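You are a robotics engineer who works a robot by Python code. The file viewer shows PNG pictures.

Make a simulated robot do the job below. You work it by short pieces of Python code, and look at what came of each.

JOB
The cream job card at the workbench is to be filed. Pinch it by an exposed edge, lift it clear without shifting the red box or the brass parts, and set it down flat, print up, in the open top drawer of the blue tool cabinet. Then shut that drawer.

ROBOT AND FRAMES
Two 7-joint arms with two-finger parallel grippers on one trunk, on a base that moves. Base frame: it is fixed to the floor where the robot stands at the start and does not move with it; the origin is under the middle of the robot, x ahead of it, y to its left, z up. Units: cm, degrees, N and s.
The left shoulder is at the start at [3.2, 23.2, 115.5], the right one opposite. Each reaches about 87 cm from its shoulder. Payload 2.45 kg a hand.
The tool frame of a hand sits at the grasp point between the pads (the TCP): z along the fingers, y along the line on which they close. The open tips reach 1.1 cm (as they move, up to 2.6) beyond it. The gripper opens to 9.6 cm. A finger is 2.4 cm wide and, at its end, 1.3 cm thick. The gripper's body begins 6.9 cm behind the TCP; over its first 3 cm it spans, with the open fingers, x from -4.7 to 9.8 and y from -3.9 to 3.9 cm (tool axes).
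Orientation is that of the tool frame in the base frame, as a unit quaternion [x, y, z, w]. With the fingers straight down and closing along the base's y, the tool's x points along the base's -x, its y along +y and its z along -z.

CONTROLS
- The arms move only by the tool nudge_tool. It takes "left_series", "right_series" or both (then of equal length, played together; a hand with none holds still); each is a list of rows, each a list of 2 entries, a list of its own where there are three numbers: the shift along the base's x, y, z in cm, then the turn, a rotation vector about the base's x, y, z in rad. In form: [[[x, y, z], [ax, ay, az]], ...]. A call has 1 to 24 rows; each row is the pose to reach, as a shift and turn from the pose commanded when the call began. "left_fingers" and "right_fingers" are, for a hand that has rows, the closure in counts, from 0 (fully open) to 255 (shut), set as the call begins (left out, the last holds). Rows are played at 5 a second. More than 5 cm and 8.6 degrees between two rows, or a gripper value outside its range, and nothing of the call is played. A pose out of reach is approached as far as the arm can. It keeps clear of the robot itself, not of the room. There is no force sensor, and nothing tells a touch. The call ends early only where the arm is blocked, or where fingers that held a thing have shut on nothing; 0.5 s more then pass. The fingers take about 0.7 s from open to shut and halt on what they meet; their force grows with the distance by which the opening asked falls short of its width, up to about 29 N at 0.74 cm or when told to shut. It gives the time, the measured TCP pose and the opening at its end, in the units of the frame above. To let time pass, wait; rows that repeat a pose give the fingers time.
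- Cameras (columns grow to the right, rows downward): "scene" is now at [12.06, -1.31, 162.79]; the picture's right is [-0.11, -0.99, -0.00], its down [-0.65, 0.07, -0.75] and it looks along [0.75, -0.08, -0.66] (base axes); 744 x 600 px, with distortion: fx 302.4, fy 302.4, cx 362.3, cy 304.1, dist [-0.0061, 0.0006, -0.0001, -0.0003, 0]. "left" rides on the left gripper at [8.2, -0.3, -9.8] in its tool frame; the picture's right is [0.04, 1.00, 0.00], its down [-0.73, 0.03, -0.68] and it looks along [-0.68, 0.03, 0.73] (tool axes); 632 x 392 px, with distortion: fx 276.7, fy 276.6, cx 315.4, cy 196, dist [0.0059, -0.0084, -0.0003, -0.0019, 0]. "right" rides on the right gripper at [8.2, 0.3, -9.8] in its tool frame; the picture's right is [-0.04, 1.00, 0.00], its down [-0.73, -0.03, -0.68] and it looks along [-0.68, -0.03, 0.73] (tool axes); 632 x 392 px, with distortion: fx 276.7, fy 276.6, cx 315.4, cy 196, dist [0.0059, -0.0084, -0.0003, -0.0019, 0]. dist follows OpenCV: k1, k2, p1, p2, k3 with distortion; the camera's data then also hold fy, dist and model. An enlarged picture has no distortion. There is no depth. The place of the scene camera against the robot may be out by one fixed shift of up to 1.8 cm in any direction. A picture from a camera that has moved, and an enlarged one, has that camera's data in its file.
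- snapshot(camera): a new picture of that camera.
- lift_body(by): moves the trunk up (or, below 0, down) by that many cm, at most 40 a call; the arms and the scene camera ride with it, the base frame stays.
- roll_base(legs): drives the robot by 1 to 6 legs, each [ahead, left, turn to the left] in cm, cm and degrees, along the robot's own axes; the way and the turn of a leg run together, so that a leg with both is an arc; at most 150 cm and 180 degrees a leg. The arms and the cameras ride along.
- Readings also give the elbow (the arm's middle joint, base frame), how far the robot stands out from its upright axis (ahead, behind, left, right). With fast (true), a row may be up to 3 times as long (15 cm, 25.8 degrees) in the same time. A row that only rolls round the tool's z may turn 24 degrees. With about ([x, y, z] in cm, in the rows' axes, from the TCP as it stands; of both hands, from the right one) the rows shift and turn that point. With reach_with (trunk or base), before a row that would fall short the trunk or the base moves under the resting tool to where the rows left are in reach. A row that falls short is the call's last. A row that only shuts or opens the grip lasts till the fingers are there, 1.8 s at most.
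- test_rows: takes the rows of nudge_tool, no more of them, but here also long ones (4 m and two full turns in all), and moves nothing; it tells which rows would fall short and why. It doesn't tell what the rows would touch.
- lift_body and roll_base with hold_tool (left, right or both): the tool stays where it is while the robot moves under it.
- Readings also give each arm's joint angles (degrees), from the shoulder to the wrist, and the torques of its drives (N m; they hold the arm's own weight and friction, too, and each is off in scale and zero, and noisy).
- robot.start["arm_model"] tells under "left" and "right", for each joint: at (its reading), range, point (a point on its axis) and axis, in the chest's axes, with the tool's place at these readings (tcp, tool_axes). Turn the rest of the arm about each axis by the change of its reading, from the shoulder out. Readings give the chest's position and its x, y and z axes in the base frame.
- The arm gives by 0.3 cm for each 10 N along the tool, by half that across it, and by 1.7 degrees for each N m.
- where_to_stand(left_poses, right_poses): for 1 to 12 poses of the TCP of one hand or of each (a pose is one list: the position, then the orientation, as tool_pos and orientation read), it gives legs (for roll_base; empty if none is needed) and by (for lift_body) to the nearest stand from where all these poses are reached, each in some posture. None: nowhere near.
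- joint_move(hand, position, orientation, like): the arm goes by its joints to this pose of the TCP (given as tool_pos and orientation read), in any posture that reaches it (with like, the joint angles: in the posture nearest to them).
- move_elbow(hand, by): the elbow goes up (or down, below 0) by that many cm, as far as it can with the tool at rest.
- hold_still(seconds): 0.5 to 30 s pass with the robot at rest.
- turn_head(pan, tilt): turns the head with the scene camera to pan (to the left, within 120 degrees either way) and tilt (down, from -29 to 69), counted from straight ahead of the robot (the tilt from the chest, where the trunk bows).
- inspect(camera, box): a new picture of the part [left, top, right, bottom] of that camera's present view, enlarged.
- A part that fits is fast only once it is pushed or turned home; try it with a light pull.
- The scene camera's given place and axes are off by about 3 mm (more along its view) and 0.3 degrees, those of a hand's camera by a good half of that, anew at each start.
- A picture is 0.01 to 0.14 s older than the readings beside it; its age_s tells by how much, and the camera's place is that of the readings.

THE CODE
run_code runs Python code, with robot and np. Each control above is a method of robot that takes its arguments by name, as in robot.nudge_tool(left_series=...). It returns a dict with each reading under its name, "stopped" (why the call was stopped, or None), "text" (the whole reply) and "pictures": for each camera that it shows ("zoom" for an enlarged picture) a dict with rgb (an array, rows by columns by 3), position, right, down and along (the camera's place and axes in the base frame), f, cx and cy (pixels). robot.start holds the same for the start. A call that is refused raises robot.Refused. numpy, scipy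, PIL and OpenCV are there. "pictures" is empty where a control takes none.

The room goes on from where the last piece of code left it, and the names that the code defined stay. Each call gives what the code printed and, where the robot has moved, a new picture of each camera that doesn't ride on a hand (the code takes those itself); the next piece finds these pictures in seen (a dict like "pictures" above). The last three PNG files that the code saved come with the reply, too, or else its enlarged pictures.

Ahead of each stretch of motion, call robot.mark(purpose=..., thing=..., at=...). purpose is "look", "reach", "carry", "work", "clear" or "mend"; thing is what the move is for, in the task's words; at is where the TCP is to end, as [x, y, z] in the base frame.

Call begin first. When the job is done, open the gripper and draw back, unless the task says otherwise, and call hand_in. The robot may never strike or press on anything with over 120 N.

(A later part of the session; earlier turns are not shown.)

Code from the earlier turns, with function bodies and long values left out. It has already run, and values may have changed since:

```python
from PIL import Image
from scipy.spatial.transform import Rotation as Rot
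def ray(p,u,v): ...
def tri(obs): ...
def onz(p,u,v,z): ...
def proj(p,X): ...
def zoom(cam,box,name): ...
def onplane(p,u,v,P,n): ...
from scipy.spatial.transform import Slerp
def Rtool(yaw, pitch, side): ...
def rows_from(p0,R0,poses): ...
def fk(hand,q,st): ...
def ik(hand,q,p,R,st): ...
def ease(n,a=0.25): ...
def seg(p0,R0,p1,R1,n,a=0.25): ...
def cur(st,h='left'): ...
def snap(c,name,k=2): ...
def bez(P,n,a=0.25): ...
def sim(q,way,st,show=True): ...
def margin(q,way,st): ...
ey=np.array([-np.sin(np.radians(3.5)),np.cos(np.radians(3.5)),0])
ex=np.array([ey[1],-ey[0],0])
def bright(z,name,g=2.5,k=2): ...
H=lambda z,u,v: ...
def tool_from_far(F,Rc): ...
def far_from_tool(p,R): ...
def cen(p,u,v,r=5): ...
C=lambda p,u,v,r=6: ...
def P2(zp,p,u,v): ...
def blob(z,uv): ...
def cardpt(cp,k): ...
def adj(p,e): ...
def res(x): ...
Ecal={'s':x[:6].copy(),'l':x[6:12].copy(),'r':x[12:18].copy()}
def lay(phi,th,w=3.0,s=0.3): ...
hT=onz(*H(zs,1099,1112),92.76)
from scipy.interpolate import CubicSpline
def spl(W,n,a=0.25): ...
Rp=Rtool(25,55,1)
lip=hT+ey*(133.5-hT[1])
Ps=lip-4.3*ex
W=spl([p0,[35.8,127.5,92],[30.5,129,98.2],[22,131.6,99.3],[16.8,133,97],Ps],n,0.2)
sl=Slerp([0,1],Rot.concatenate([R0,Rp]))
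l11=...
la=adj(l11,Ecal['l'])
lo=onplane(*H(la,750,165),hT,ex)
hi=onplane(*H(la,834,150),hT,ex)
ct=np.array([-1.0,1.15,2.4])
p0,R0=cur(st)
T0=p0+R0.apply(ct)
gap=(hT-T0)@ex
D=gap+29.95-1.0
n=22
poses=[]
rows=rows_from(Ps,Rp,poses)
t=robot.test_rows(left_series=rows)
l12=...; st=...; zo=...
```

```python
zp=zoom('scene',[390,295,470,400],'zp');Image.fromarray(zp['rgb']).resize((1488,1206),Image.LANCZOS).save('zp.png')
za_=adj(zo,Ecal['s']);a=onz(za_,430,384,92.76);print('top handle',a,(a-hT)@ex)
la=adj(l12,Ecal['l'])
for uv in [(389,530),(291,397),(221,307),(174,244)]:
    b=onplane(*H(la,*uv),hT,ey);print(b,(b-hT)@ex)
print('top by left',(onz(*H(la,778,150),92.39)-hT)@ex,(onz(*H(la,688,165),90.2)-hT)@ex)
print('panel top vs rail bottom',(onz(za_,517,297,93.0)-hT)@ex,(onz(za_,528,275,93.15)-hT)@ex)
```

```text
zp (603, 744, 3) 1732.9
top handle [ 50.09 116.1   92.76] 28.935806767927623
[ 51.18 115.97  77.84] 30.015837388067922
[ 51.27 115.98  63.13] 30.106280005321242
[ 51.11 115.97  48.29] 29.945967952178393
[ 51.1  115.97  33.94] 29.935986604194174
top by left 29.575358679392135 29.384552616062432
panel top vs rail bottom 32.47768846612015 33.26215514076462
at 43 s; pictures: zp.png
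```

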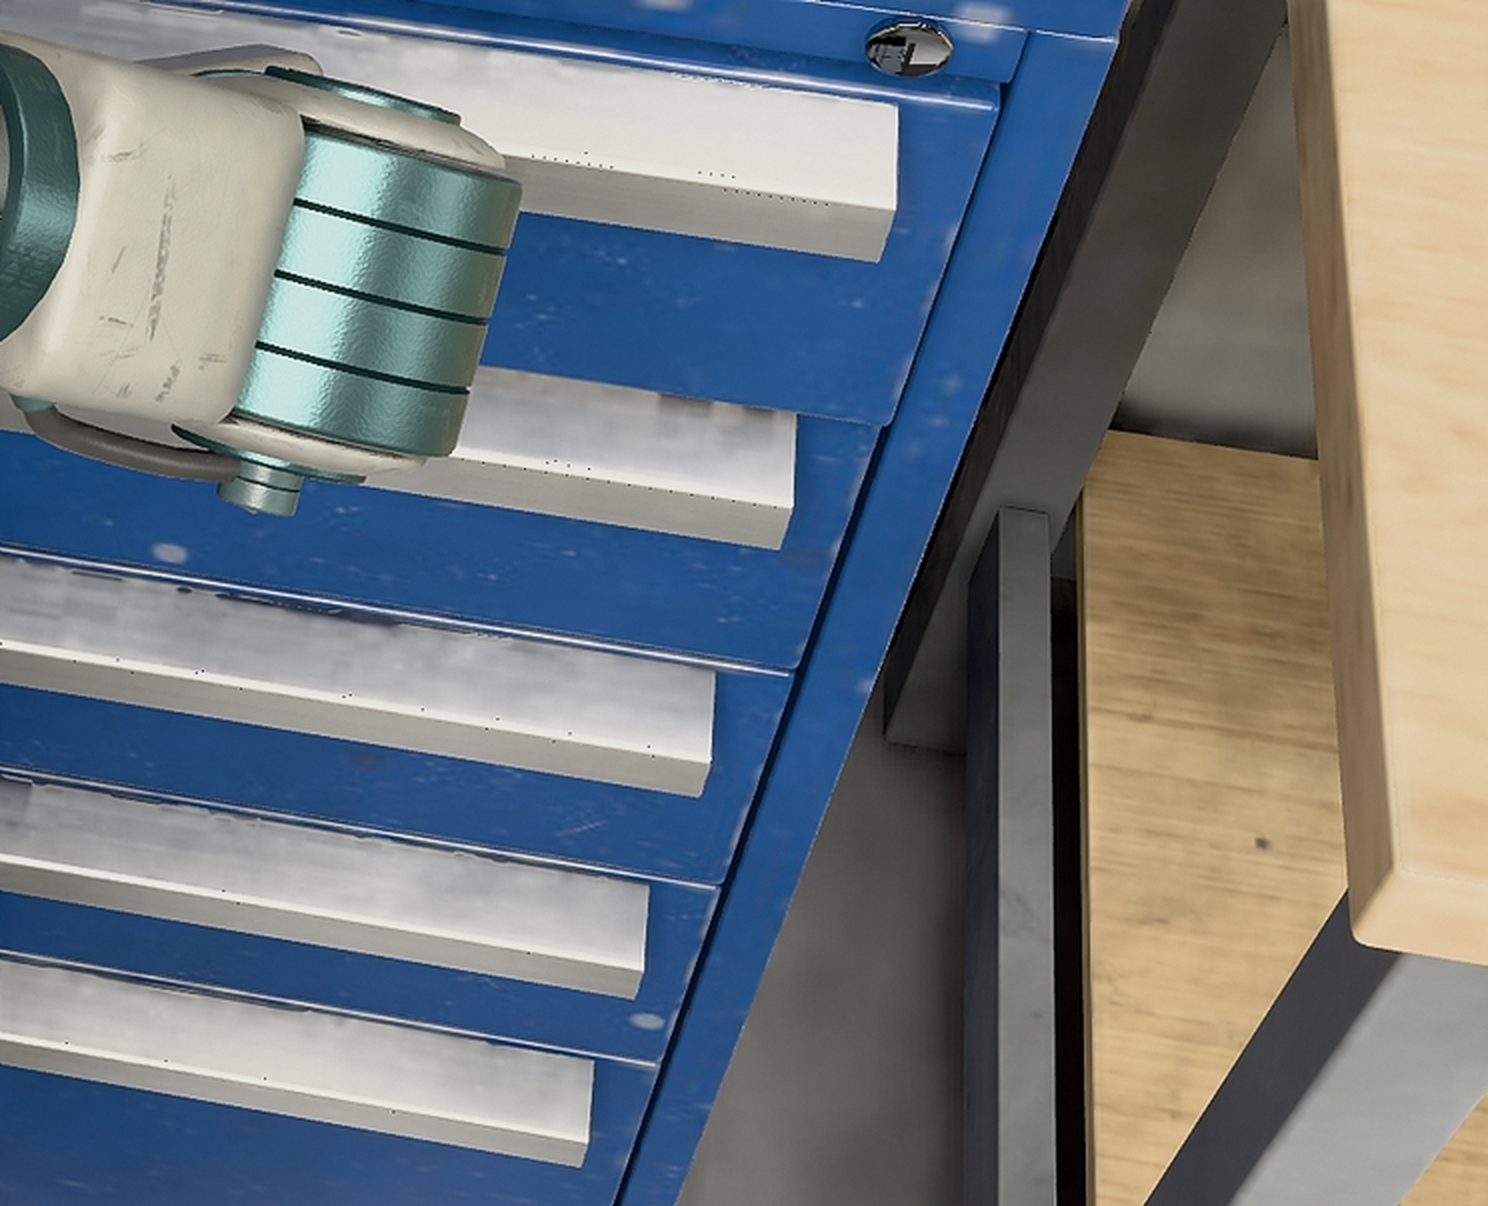

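```python
rows=[[[float(v) for v in 1.2*t*ex],[0,0,0]] for t in ease(4,0.4)]
st=robot.nudge_tool(left_series=rows);print(st['text'])
zq=zoom('scene',[390,295,470,400],'zq');Image.fromarray(zq['rgb']).resize((1488,1206),Image.LANCZOS).save('zq.png')
zn=zoom('right',[340,120,480,250],'zn');bright(zn,'zn',1.0)
l13=snap('left','l13',2)
```

```text
time_s: 44.1
left_tool_pos: [47.2, 134.97, 92.67]
left_orientation: [0.5, 0.782, 0.317, 0.197]
left_opening: 0.0
left_joint angles: [111.6, 6.4, -131.6, 83.1, -114.2, 61.2, -159.8]
left_joint torques: [23.66, 3.44, 6.21, -6.14, -1.85, -0.54, -0.04]
left_elbow: [17.0, 150.08, 124.13]
right_tool_pos: [26.48, 97.01, 119.68]
right_orientation: [-0.038, 0.999, 0.001, -0.001]
right_opening: 9.64
right_joint angles: [-16.1, 138.0, 36.1, 101.9, 135.0, -87.4, 34.5]
right_joint torques: [15.49, 8.69, 6.54, -5.27, -0.12, 0.0, -0.1]
right_elbow: [0.08, 79.17, 139.9]
left joints allow a turn about the tool's z of: [10.0, -360.0]
trunk travel left (down, up): [-32.3, 24.4]
robot x, y, heading: [-17.53, 122.68, 4.0]
stands out: [68.3, 29.3, 32.1, 53.3]
chest position: [-16.11, 122.64, 115.57]
chest axes: [[0.9955, 0.0737, -0.0603], [-0.0737, 0.9973, 0.0014], [0.0602, 0.0031, 0.9982]]
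head pan, tilt: [10.0, 50.0]
zq (603, 744, 3) 1732.9
zn (389, 632, 3) 827.3
at 44 s; pictures: scene, zq.png, zn.png, l13.png
```

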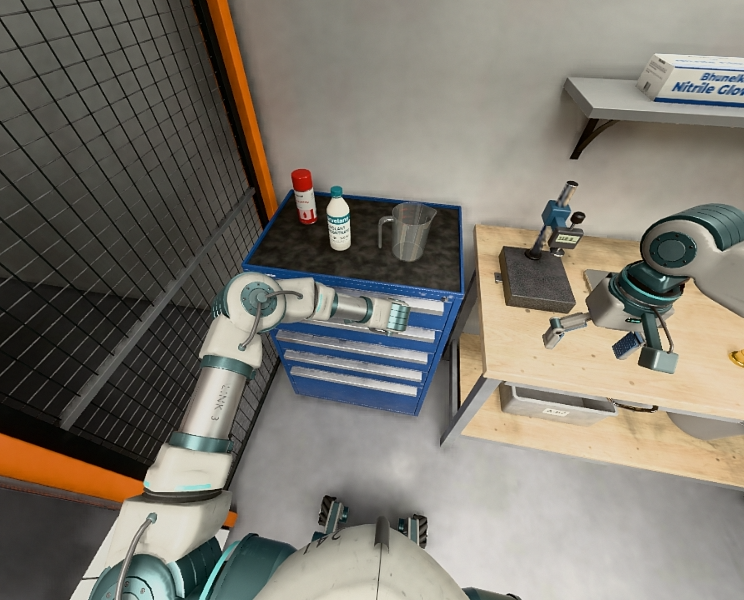

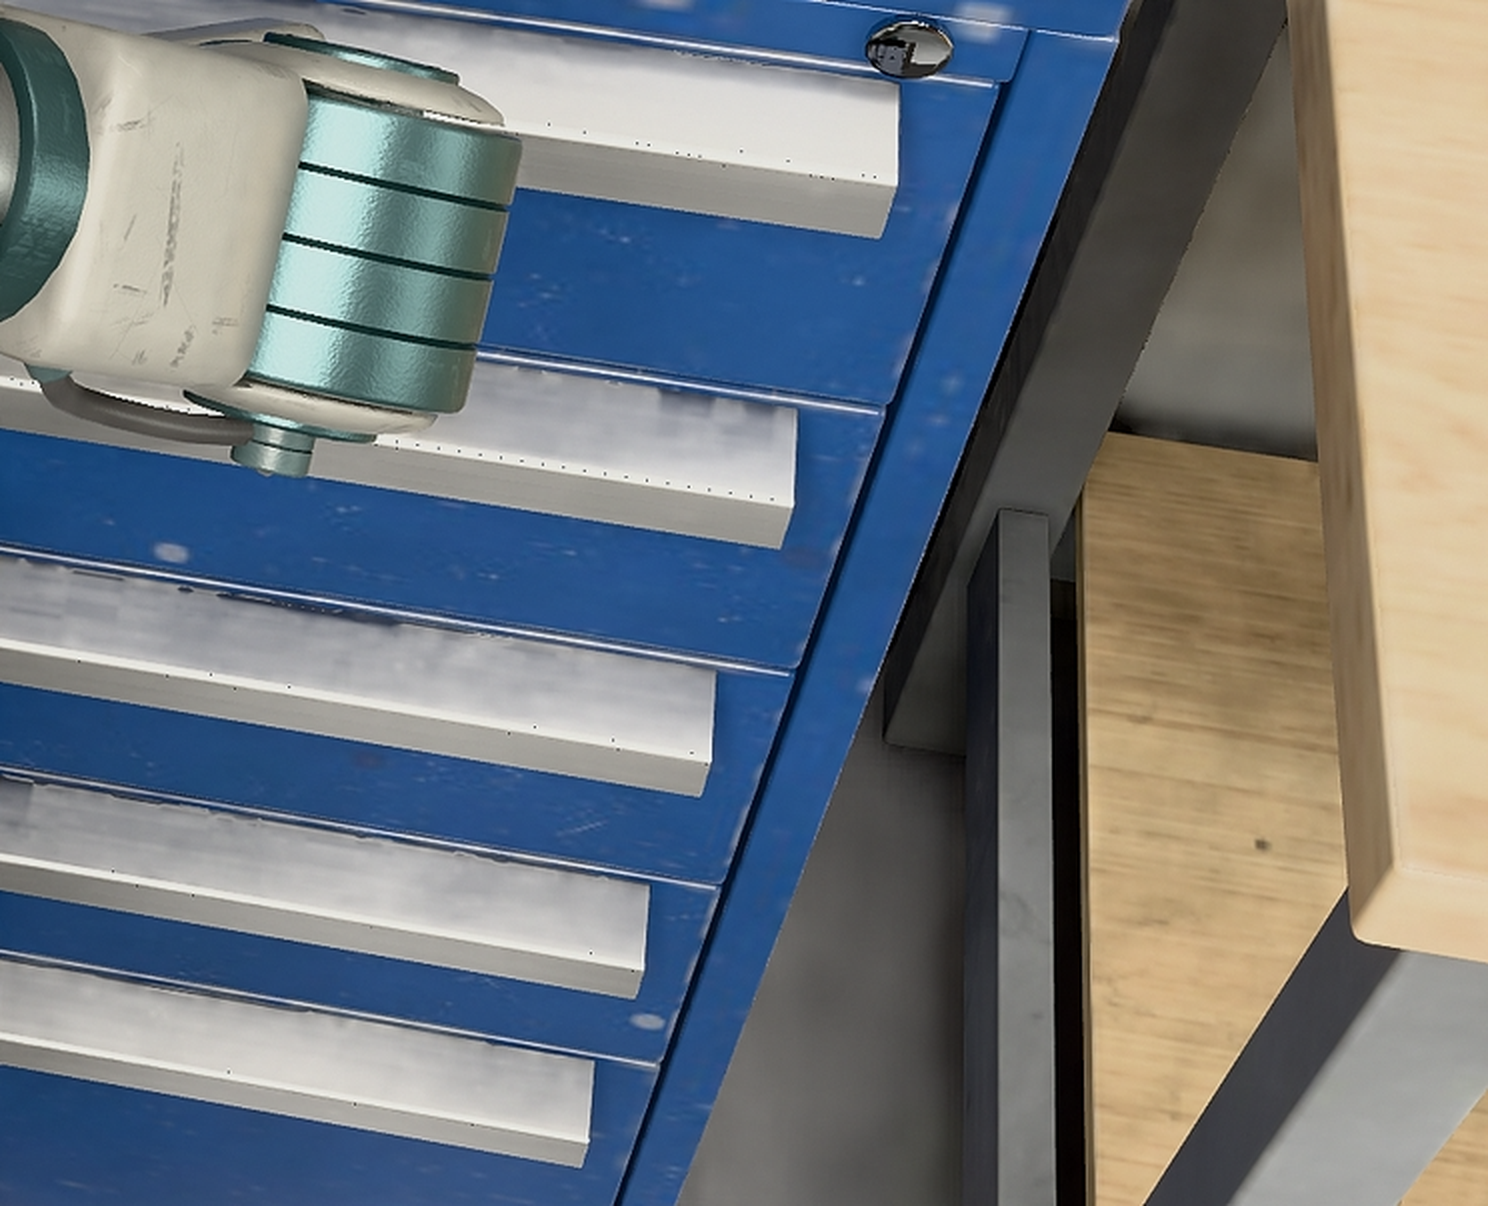

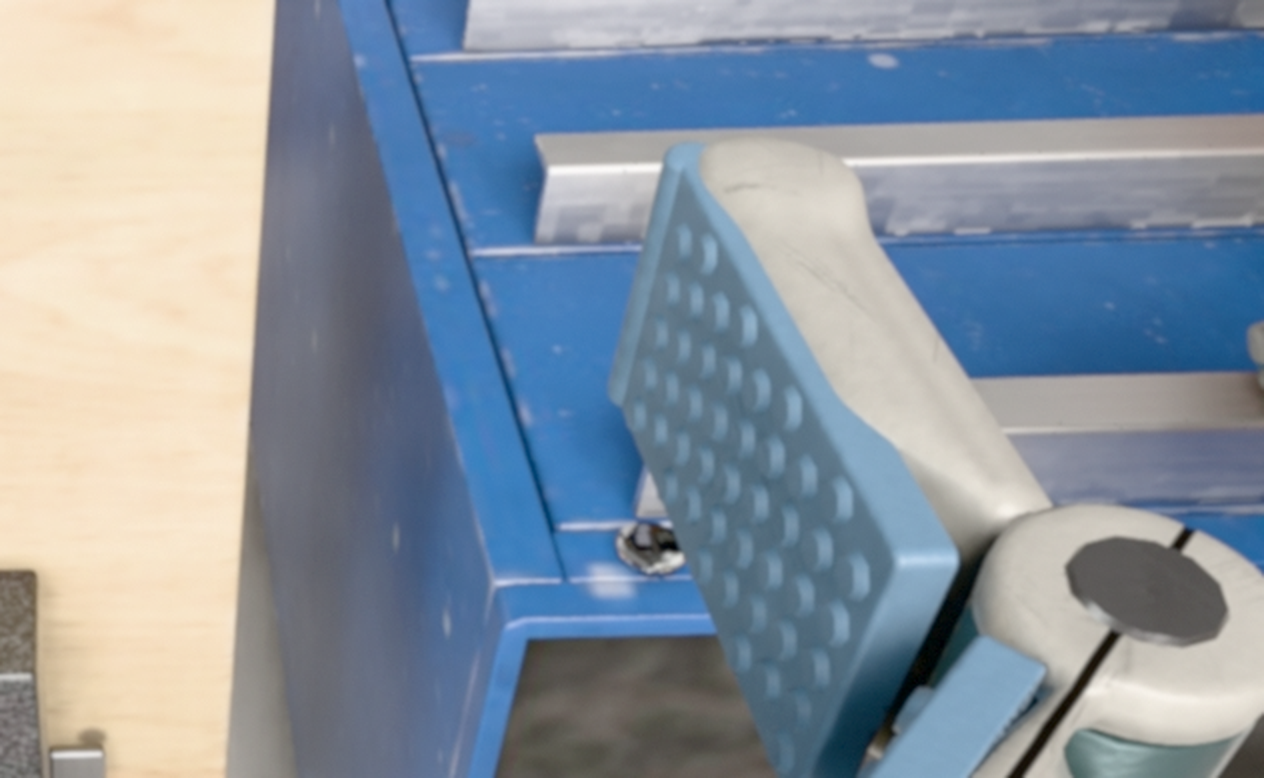

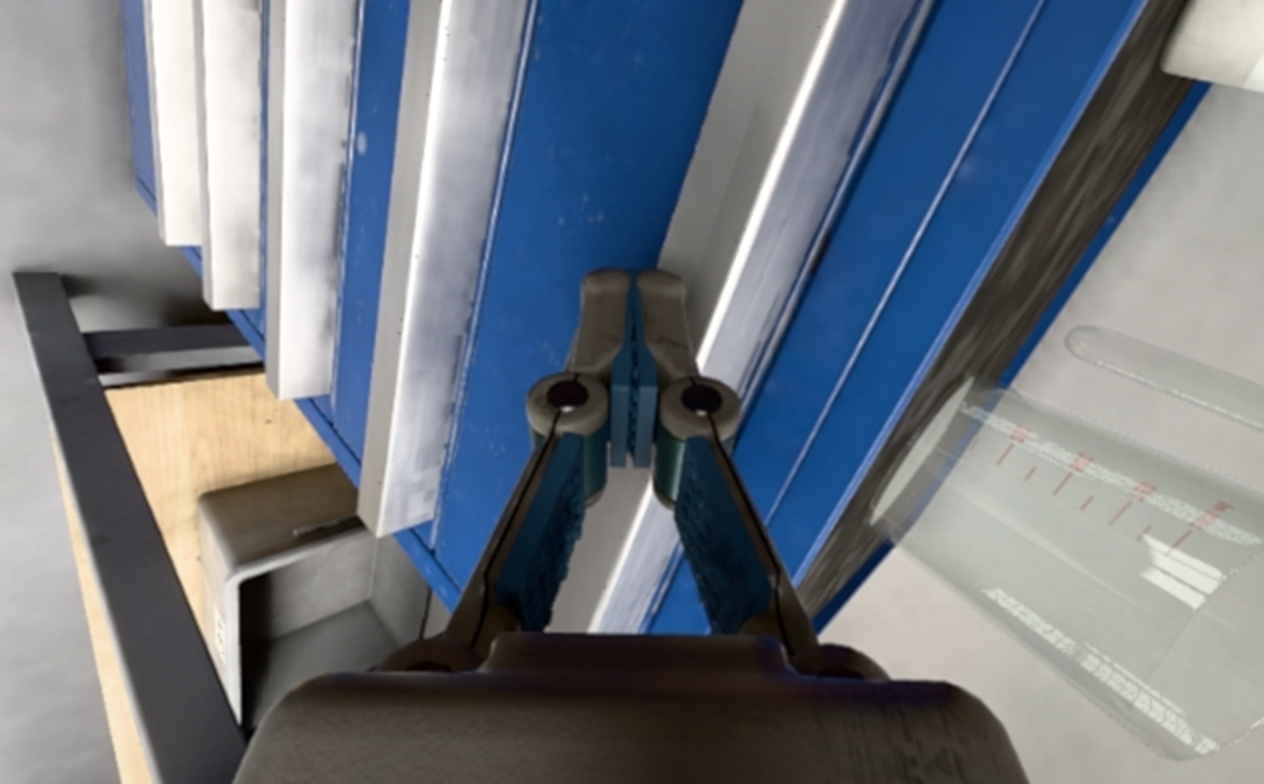

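```python
p0,R0=cur(st);d1=-7*ex+[0,0,2];d2=-11*ex+[0,-1,8]
robot.mark(purpose='clear',thing='top drawer of the blue tool cabinet',at=(p0+d1+d2).round(1).tolist())
print(robot.test_rows(left_series=[[d1.tolist(),[0,0,0]],[(d1+d2).tolist(),[0,0,0]]])['text'])
st=robot.nudge_tool(left_series=[[(d1*t).tolist(),[0,0,0]] for t in (0.2,0.55,1)])
st=robot.nudge_tool(left_series=[[(d2*t).tolist(),[0,0,0]] for t in (0.22,0.47,0.72,0.91,1)],left_fingers=0);print(st['text'])
zr2=zoom('scene',[390,295,470,400],'zr2')
zt=zoom('scene',[230,150,500,430],'zt')
```

```text
every row is in reach
time_s: 46.7
left_tool_pos: [29.41, 132.8, 102.51]
left_orientation: [0.499, 0.78, 0.318, 0.202]
left_opening: 9.59
left_joint angles: [131.5, 12.2, -123.3, 122.0, -107.1, 77.1, -140.6]
left_joint torques: [16.14, 3.67, 5.85, -2.96, -0.63, 0.46, -0.02]
left_elbow: [11.27, 152.91, 135.41]
right_tool_pos: [26.56, 97.03, 119.72]
right_orientation: [-0.037, 0.999, 0.001, -0.001]
right_opening: 9.64
right_joint angles: [-16.3, 138.0, 36.1, 101.8, 135.0, -87.4, 34.5]
right_joint torques: [16.01, 8.61, 6.62, -5.01, -0.07, -0.05, -0.05]
right_elbow: [-0.08, 79.09, 139.92]
left joints allow a turn about the tool's z of: [30.0, -330.0]
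trunk travel left (down, up): [-32.3, 24.4]
robot x, y, heading: [-17.52, 122.67, 4.0]
stands out: [52.8, 29.3, 35.4, 53.3]
chest position: [-16.06, 122.59, 115.5]
chest axes: [[0.9954, 0.0736, -0.0609], [-0.0736, 0.9973, 0.0017], [0.0608, 0.0028, 0.9981]]
head pan, tilt: [10.0, 50.0]
zr2 (603, 744, 3) 1732.9
zt (603, 744, 3) 649.3
at 47 s; pictures: scene, zr2.png, zt.png
```

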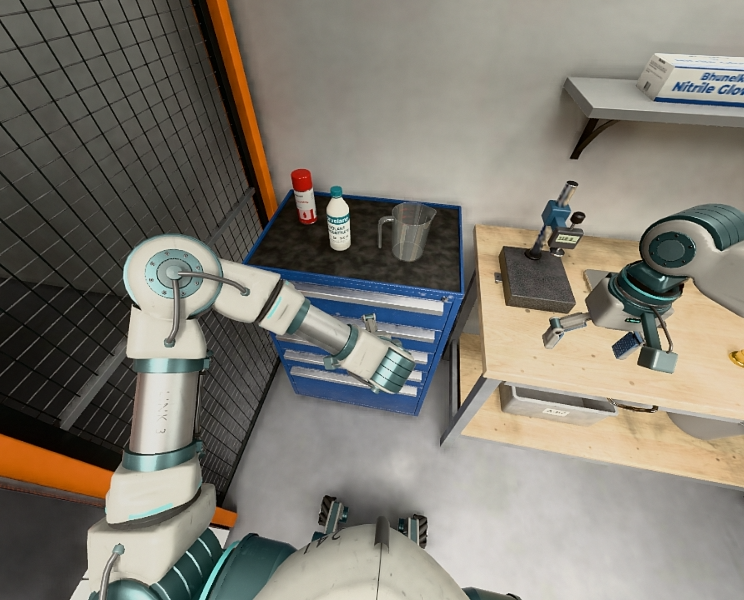

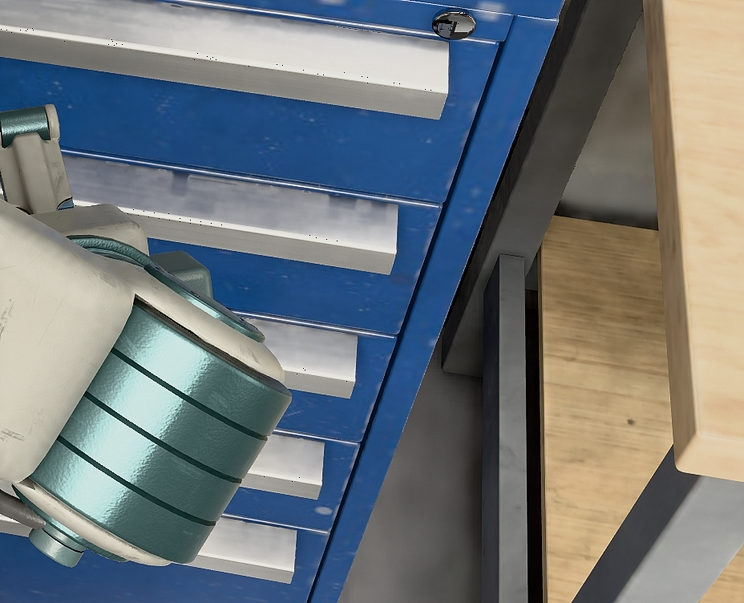

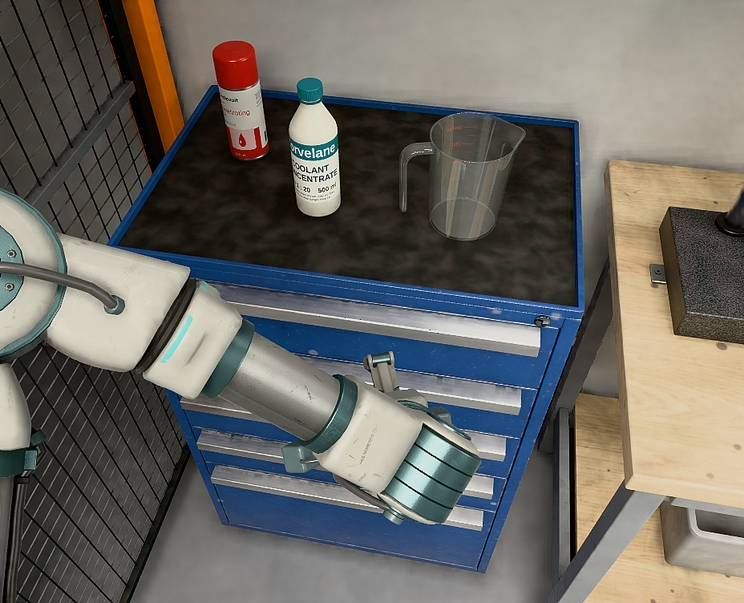

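Request:
hand_in()

```text
Handed in.
```

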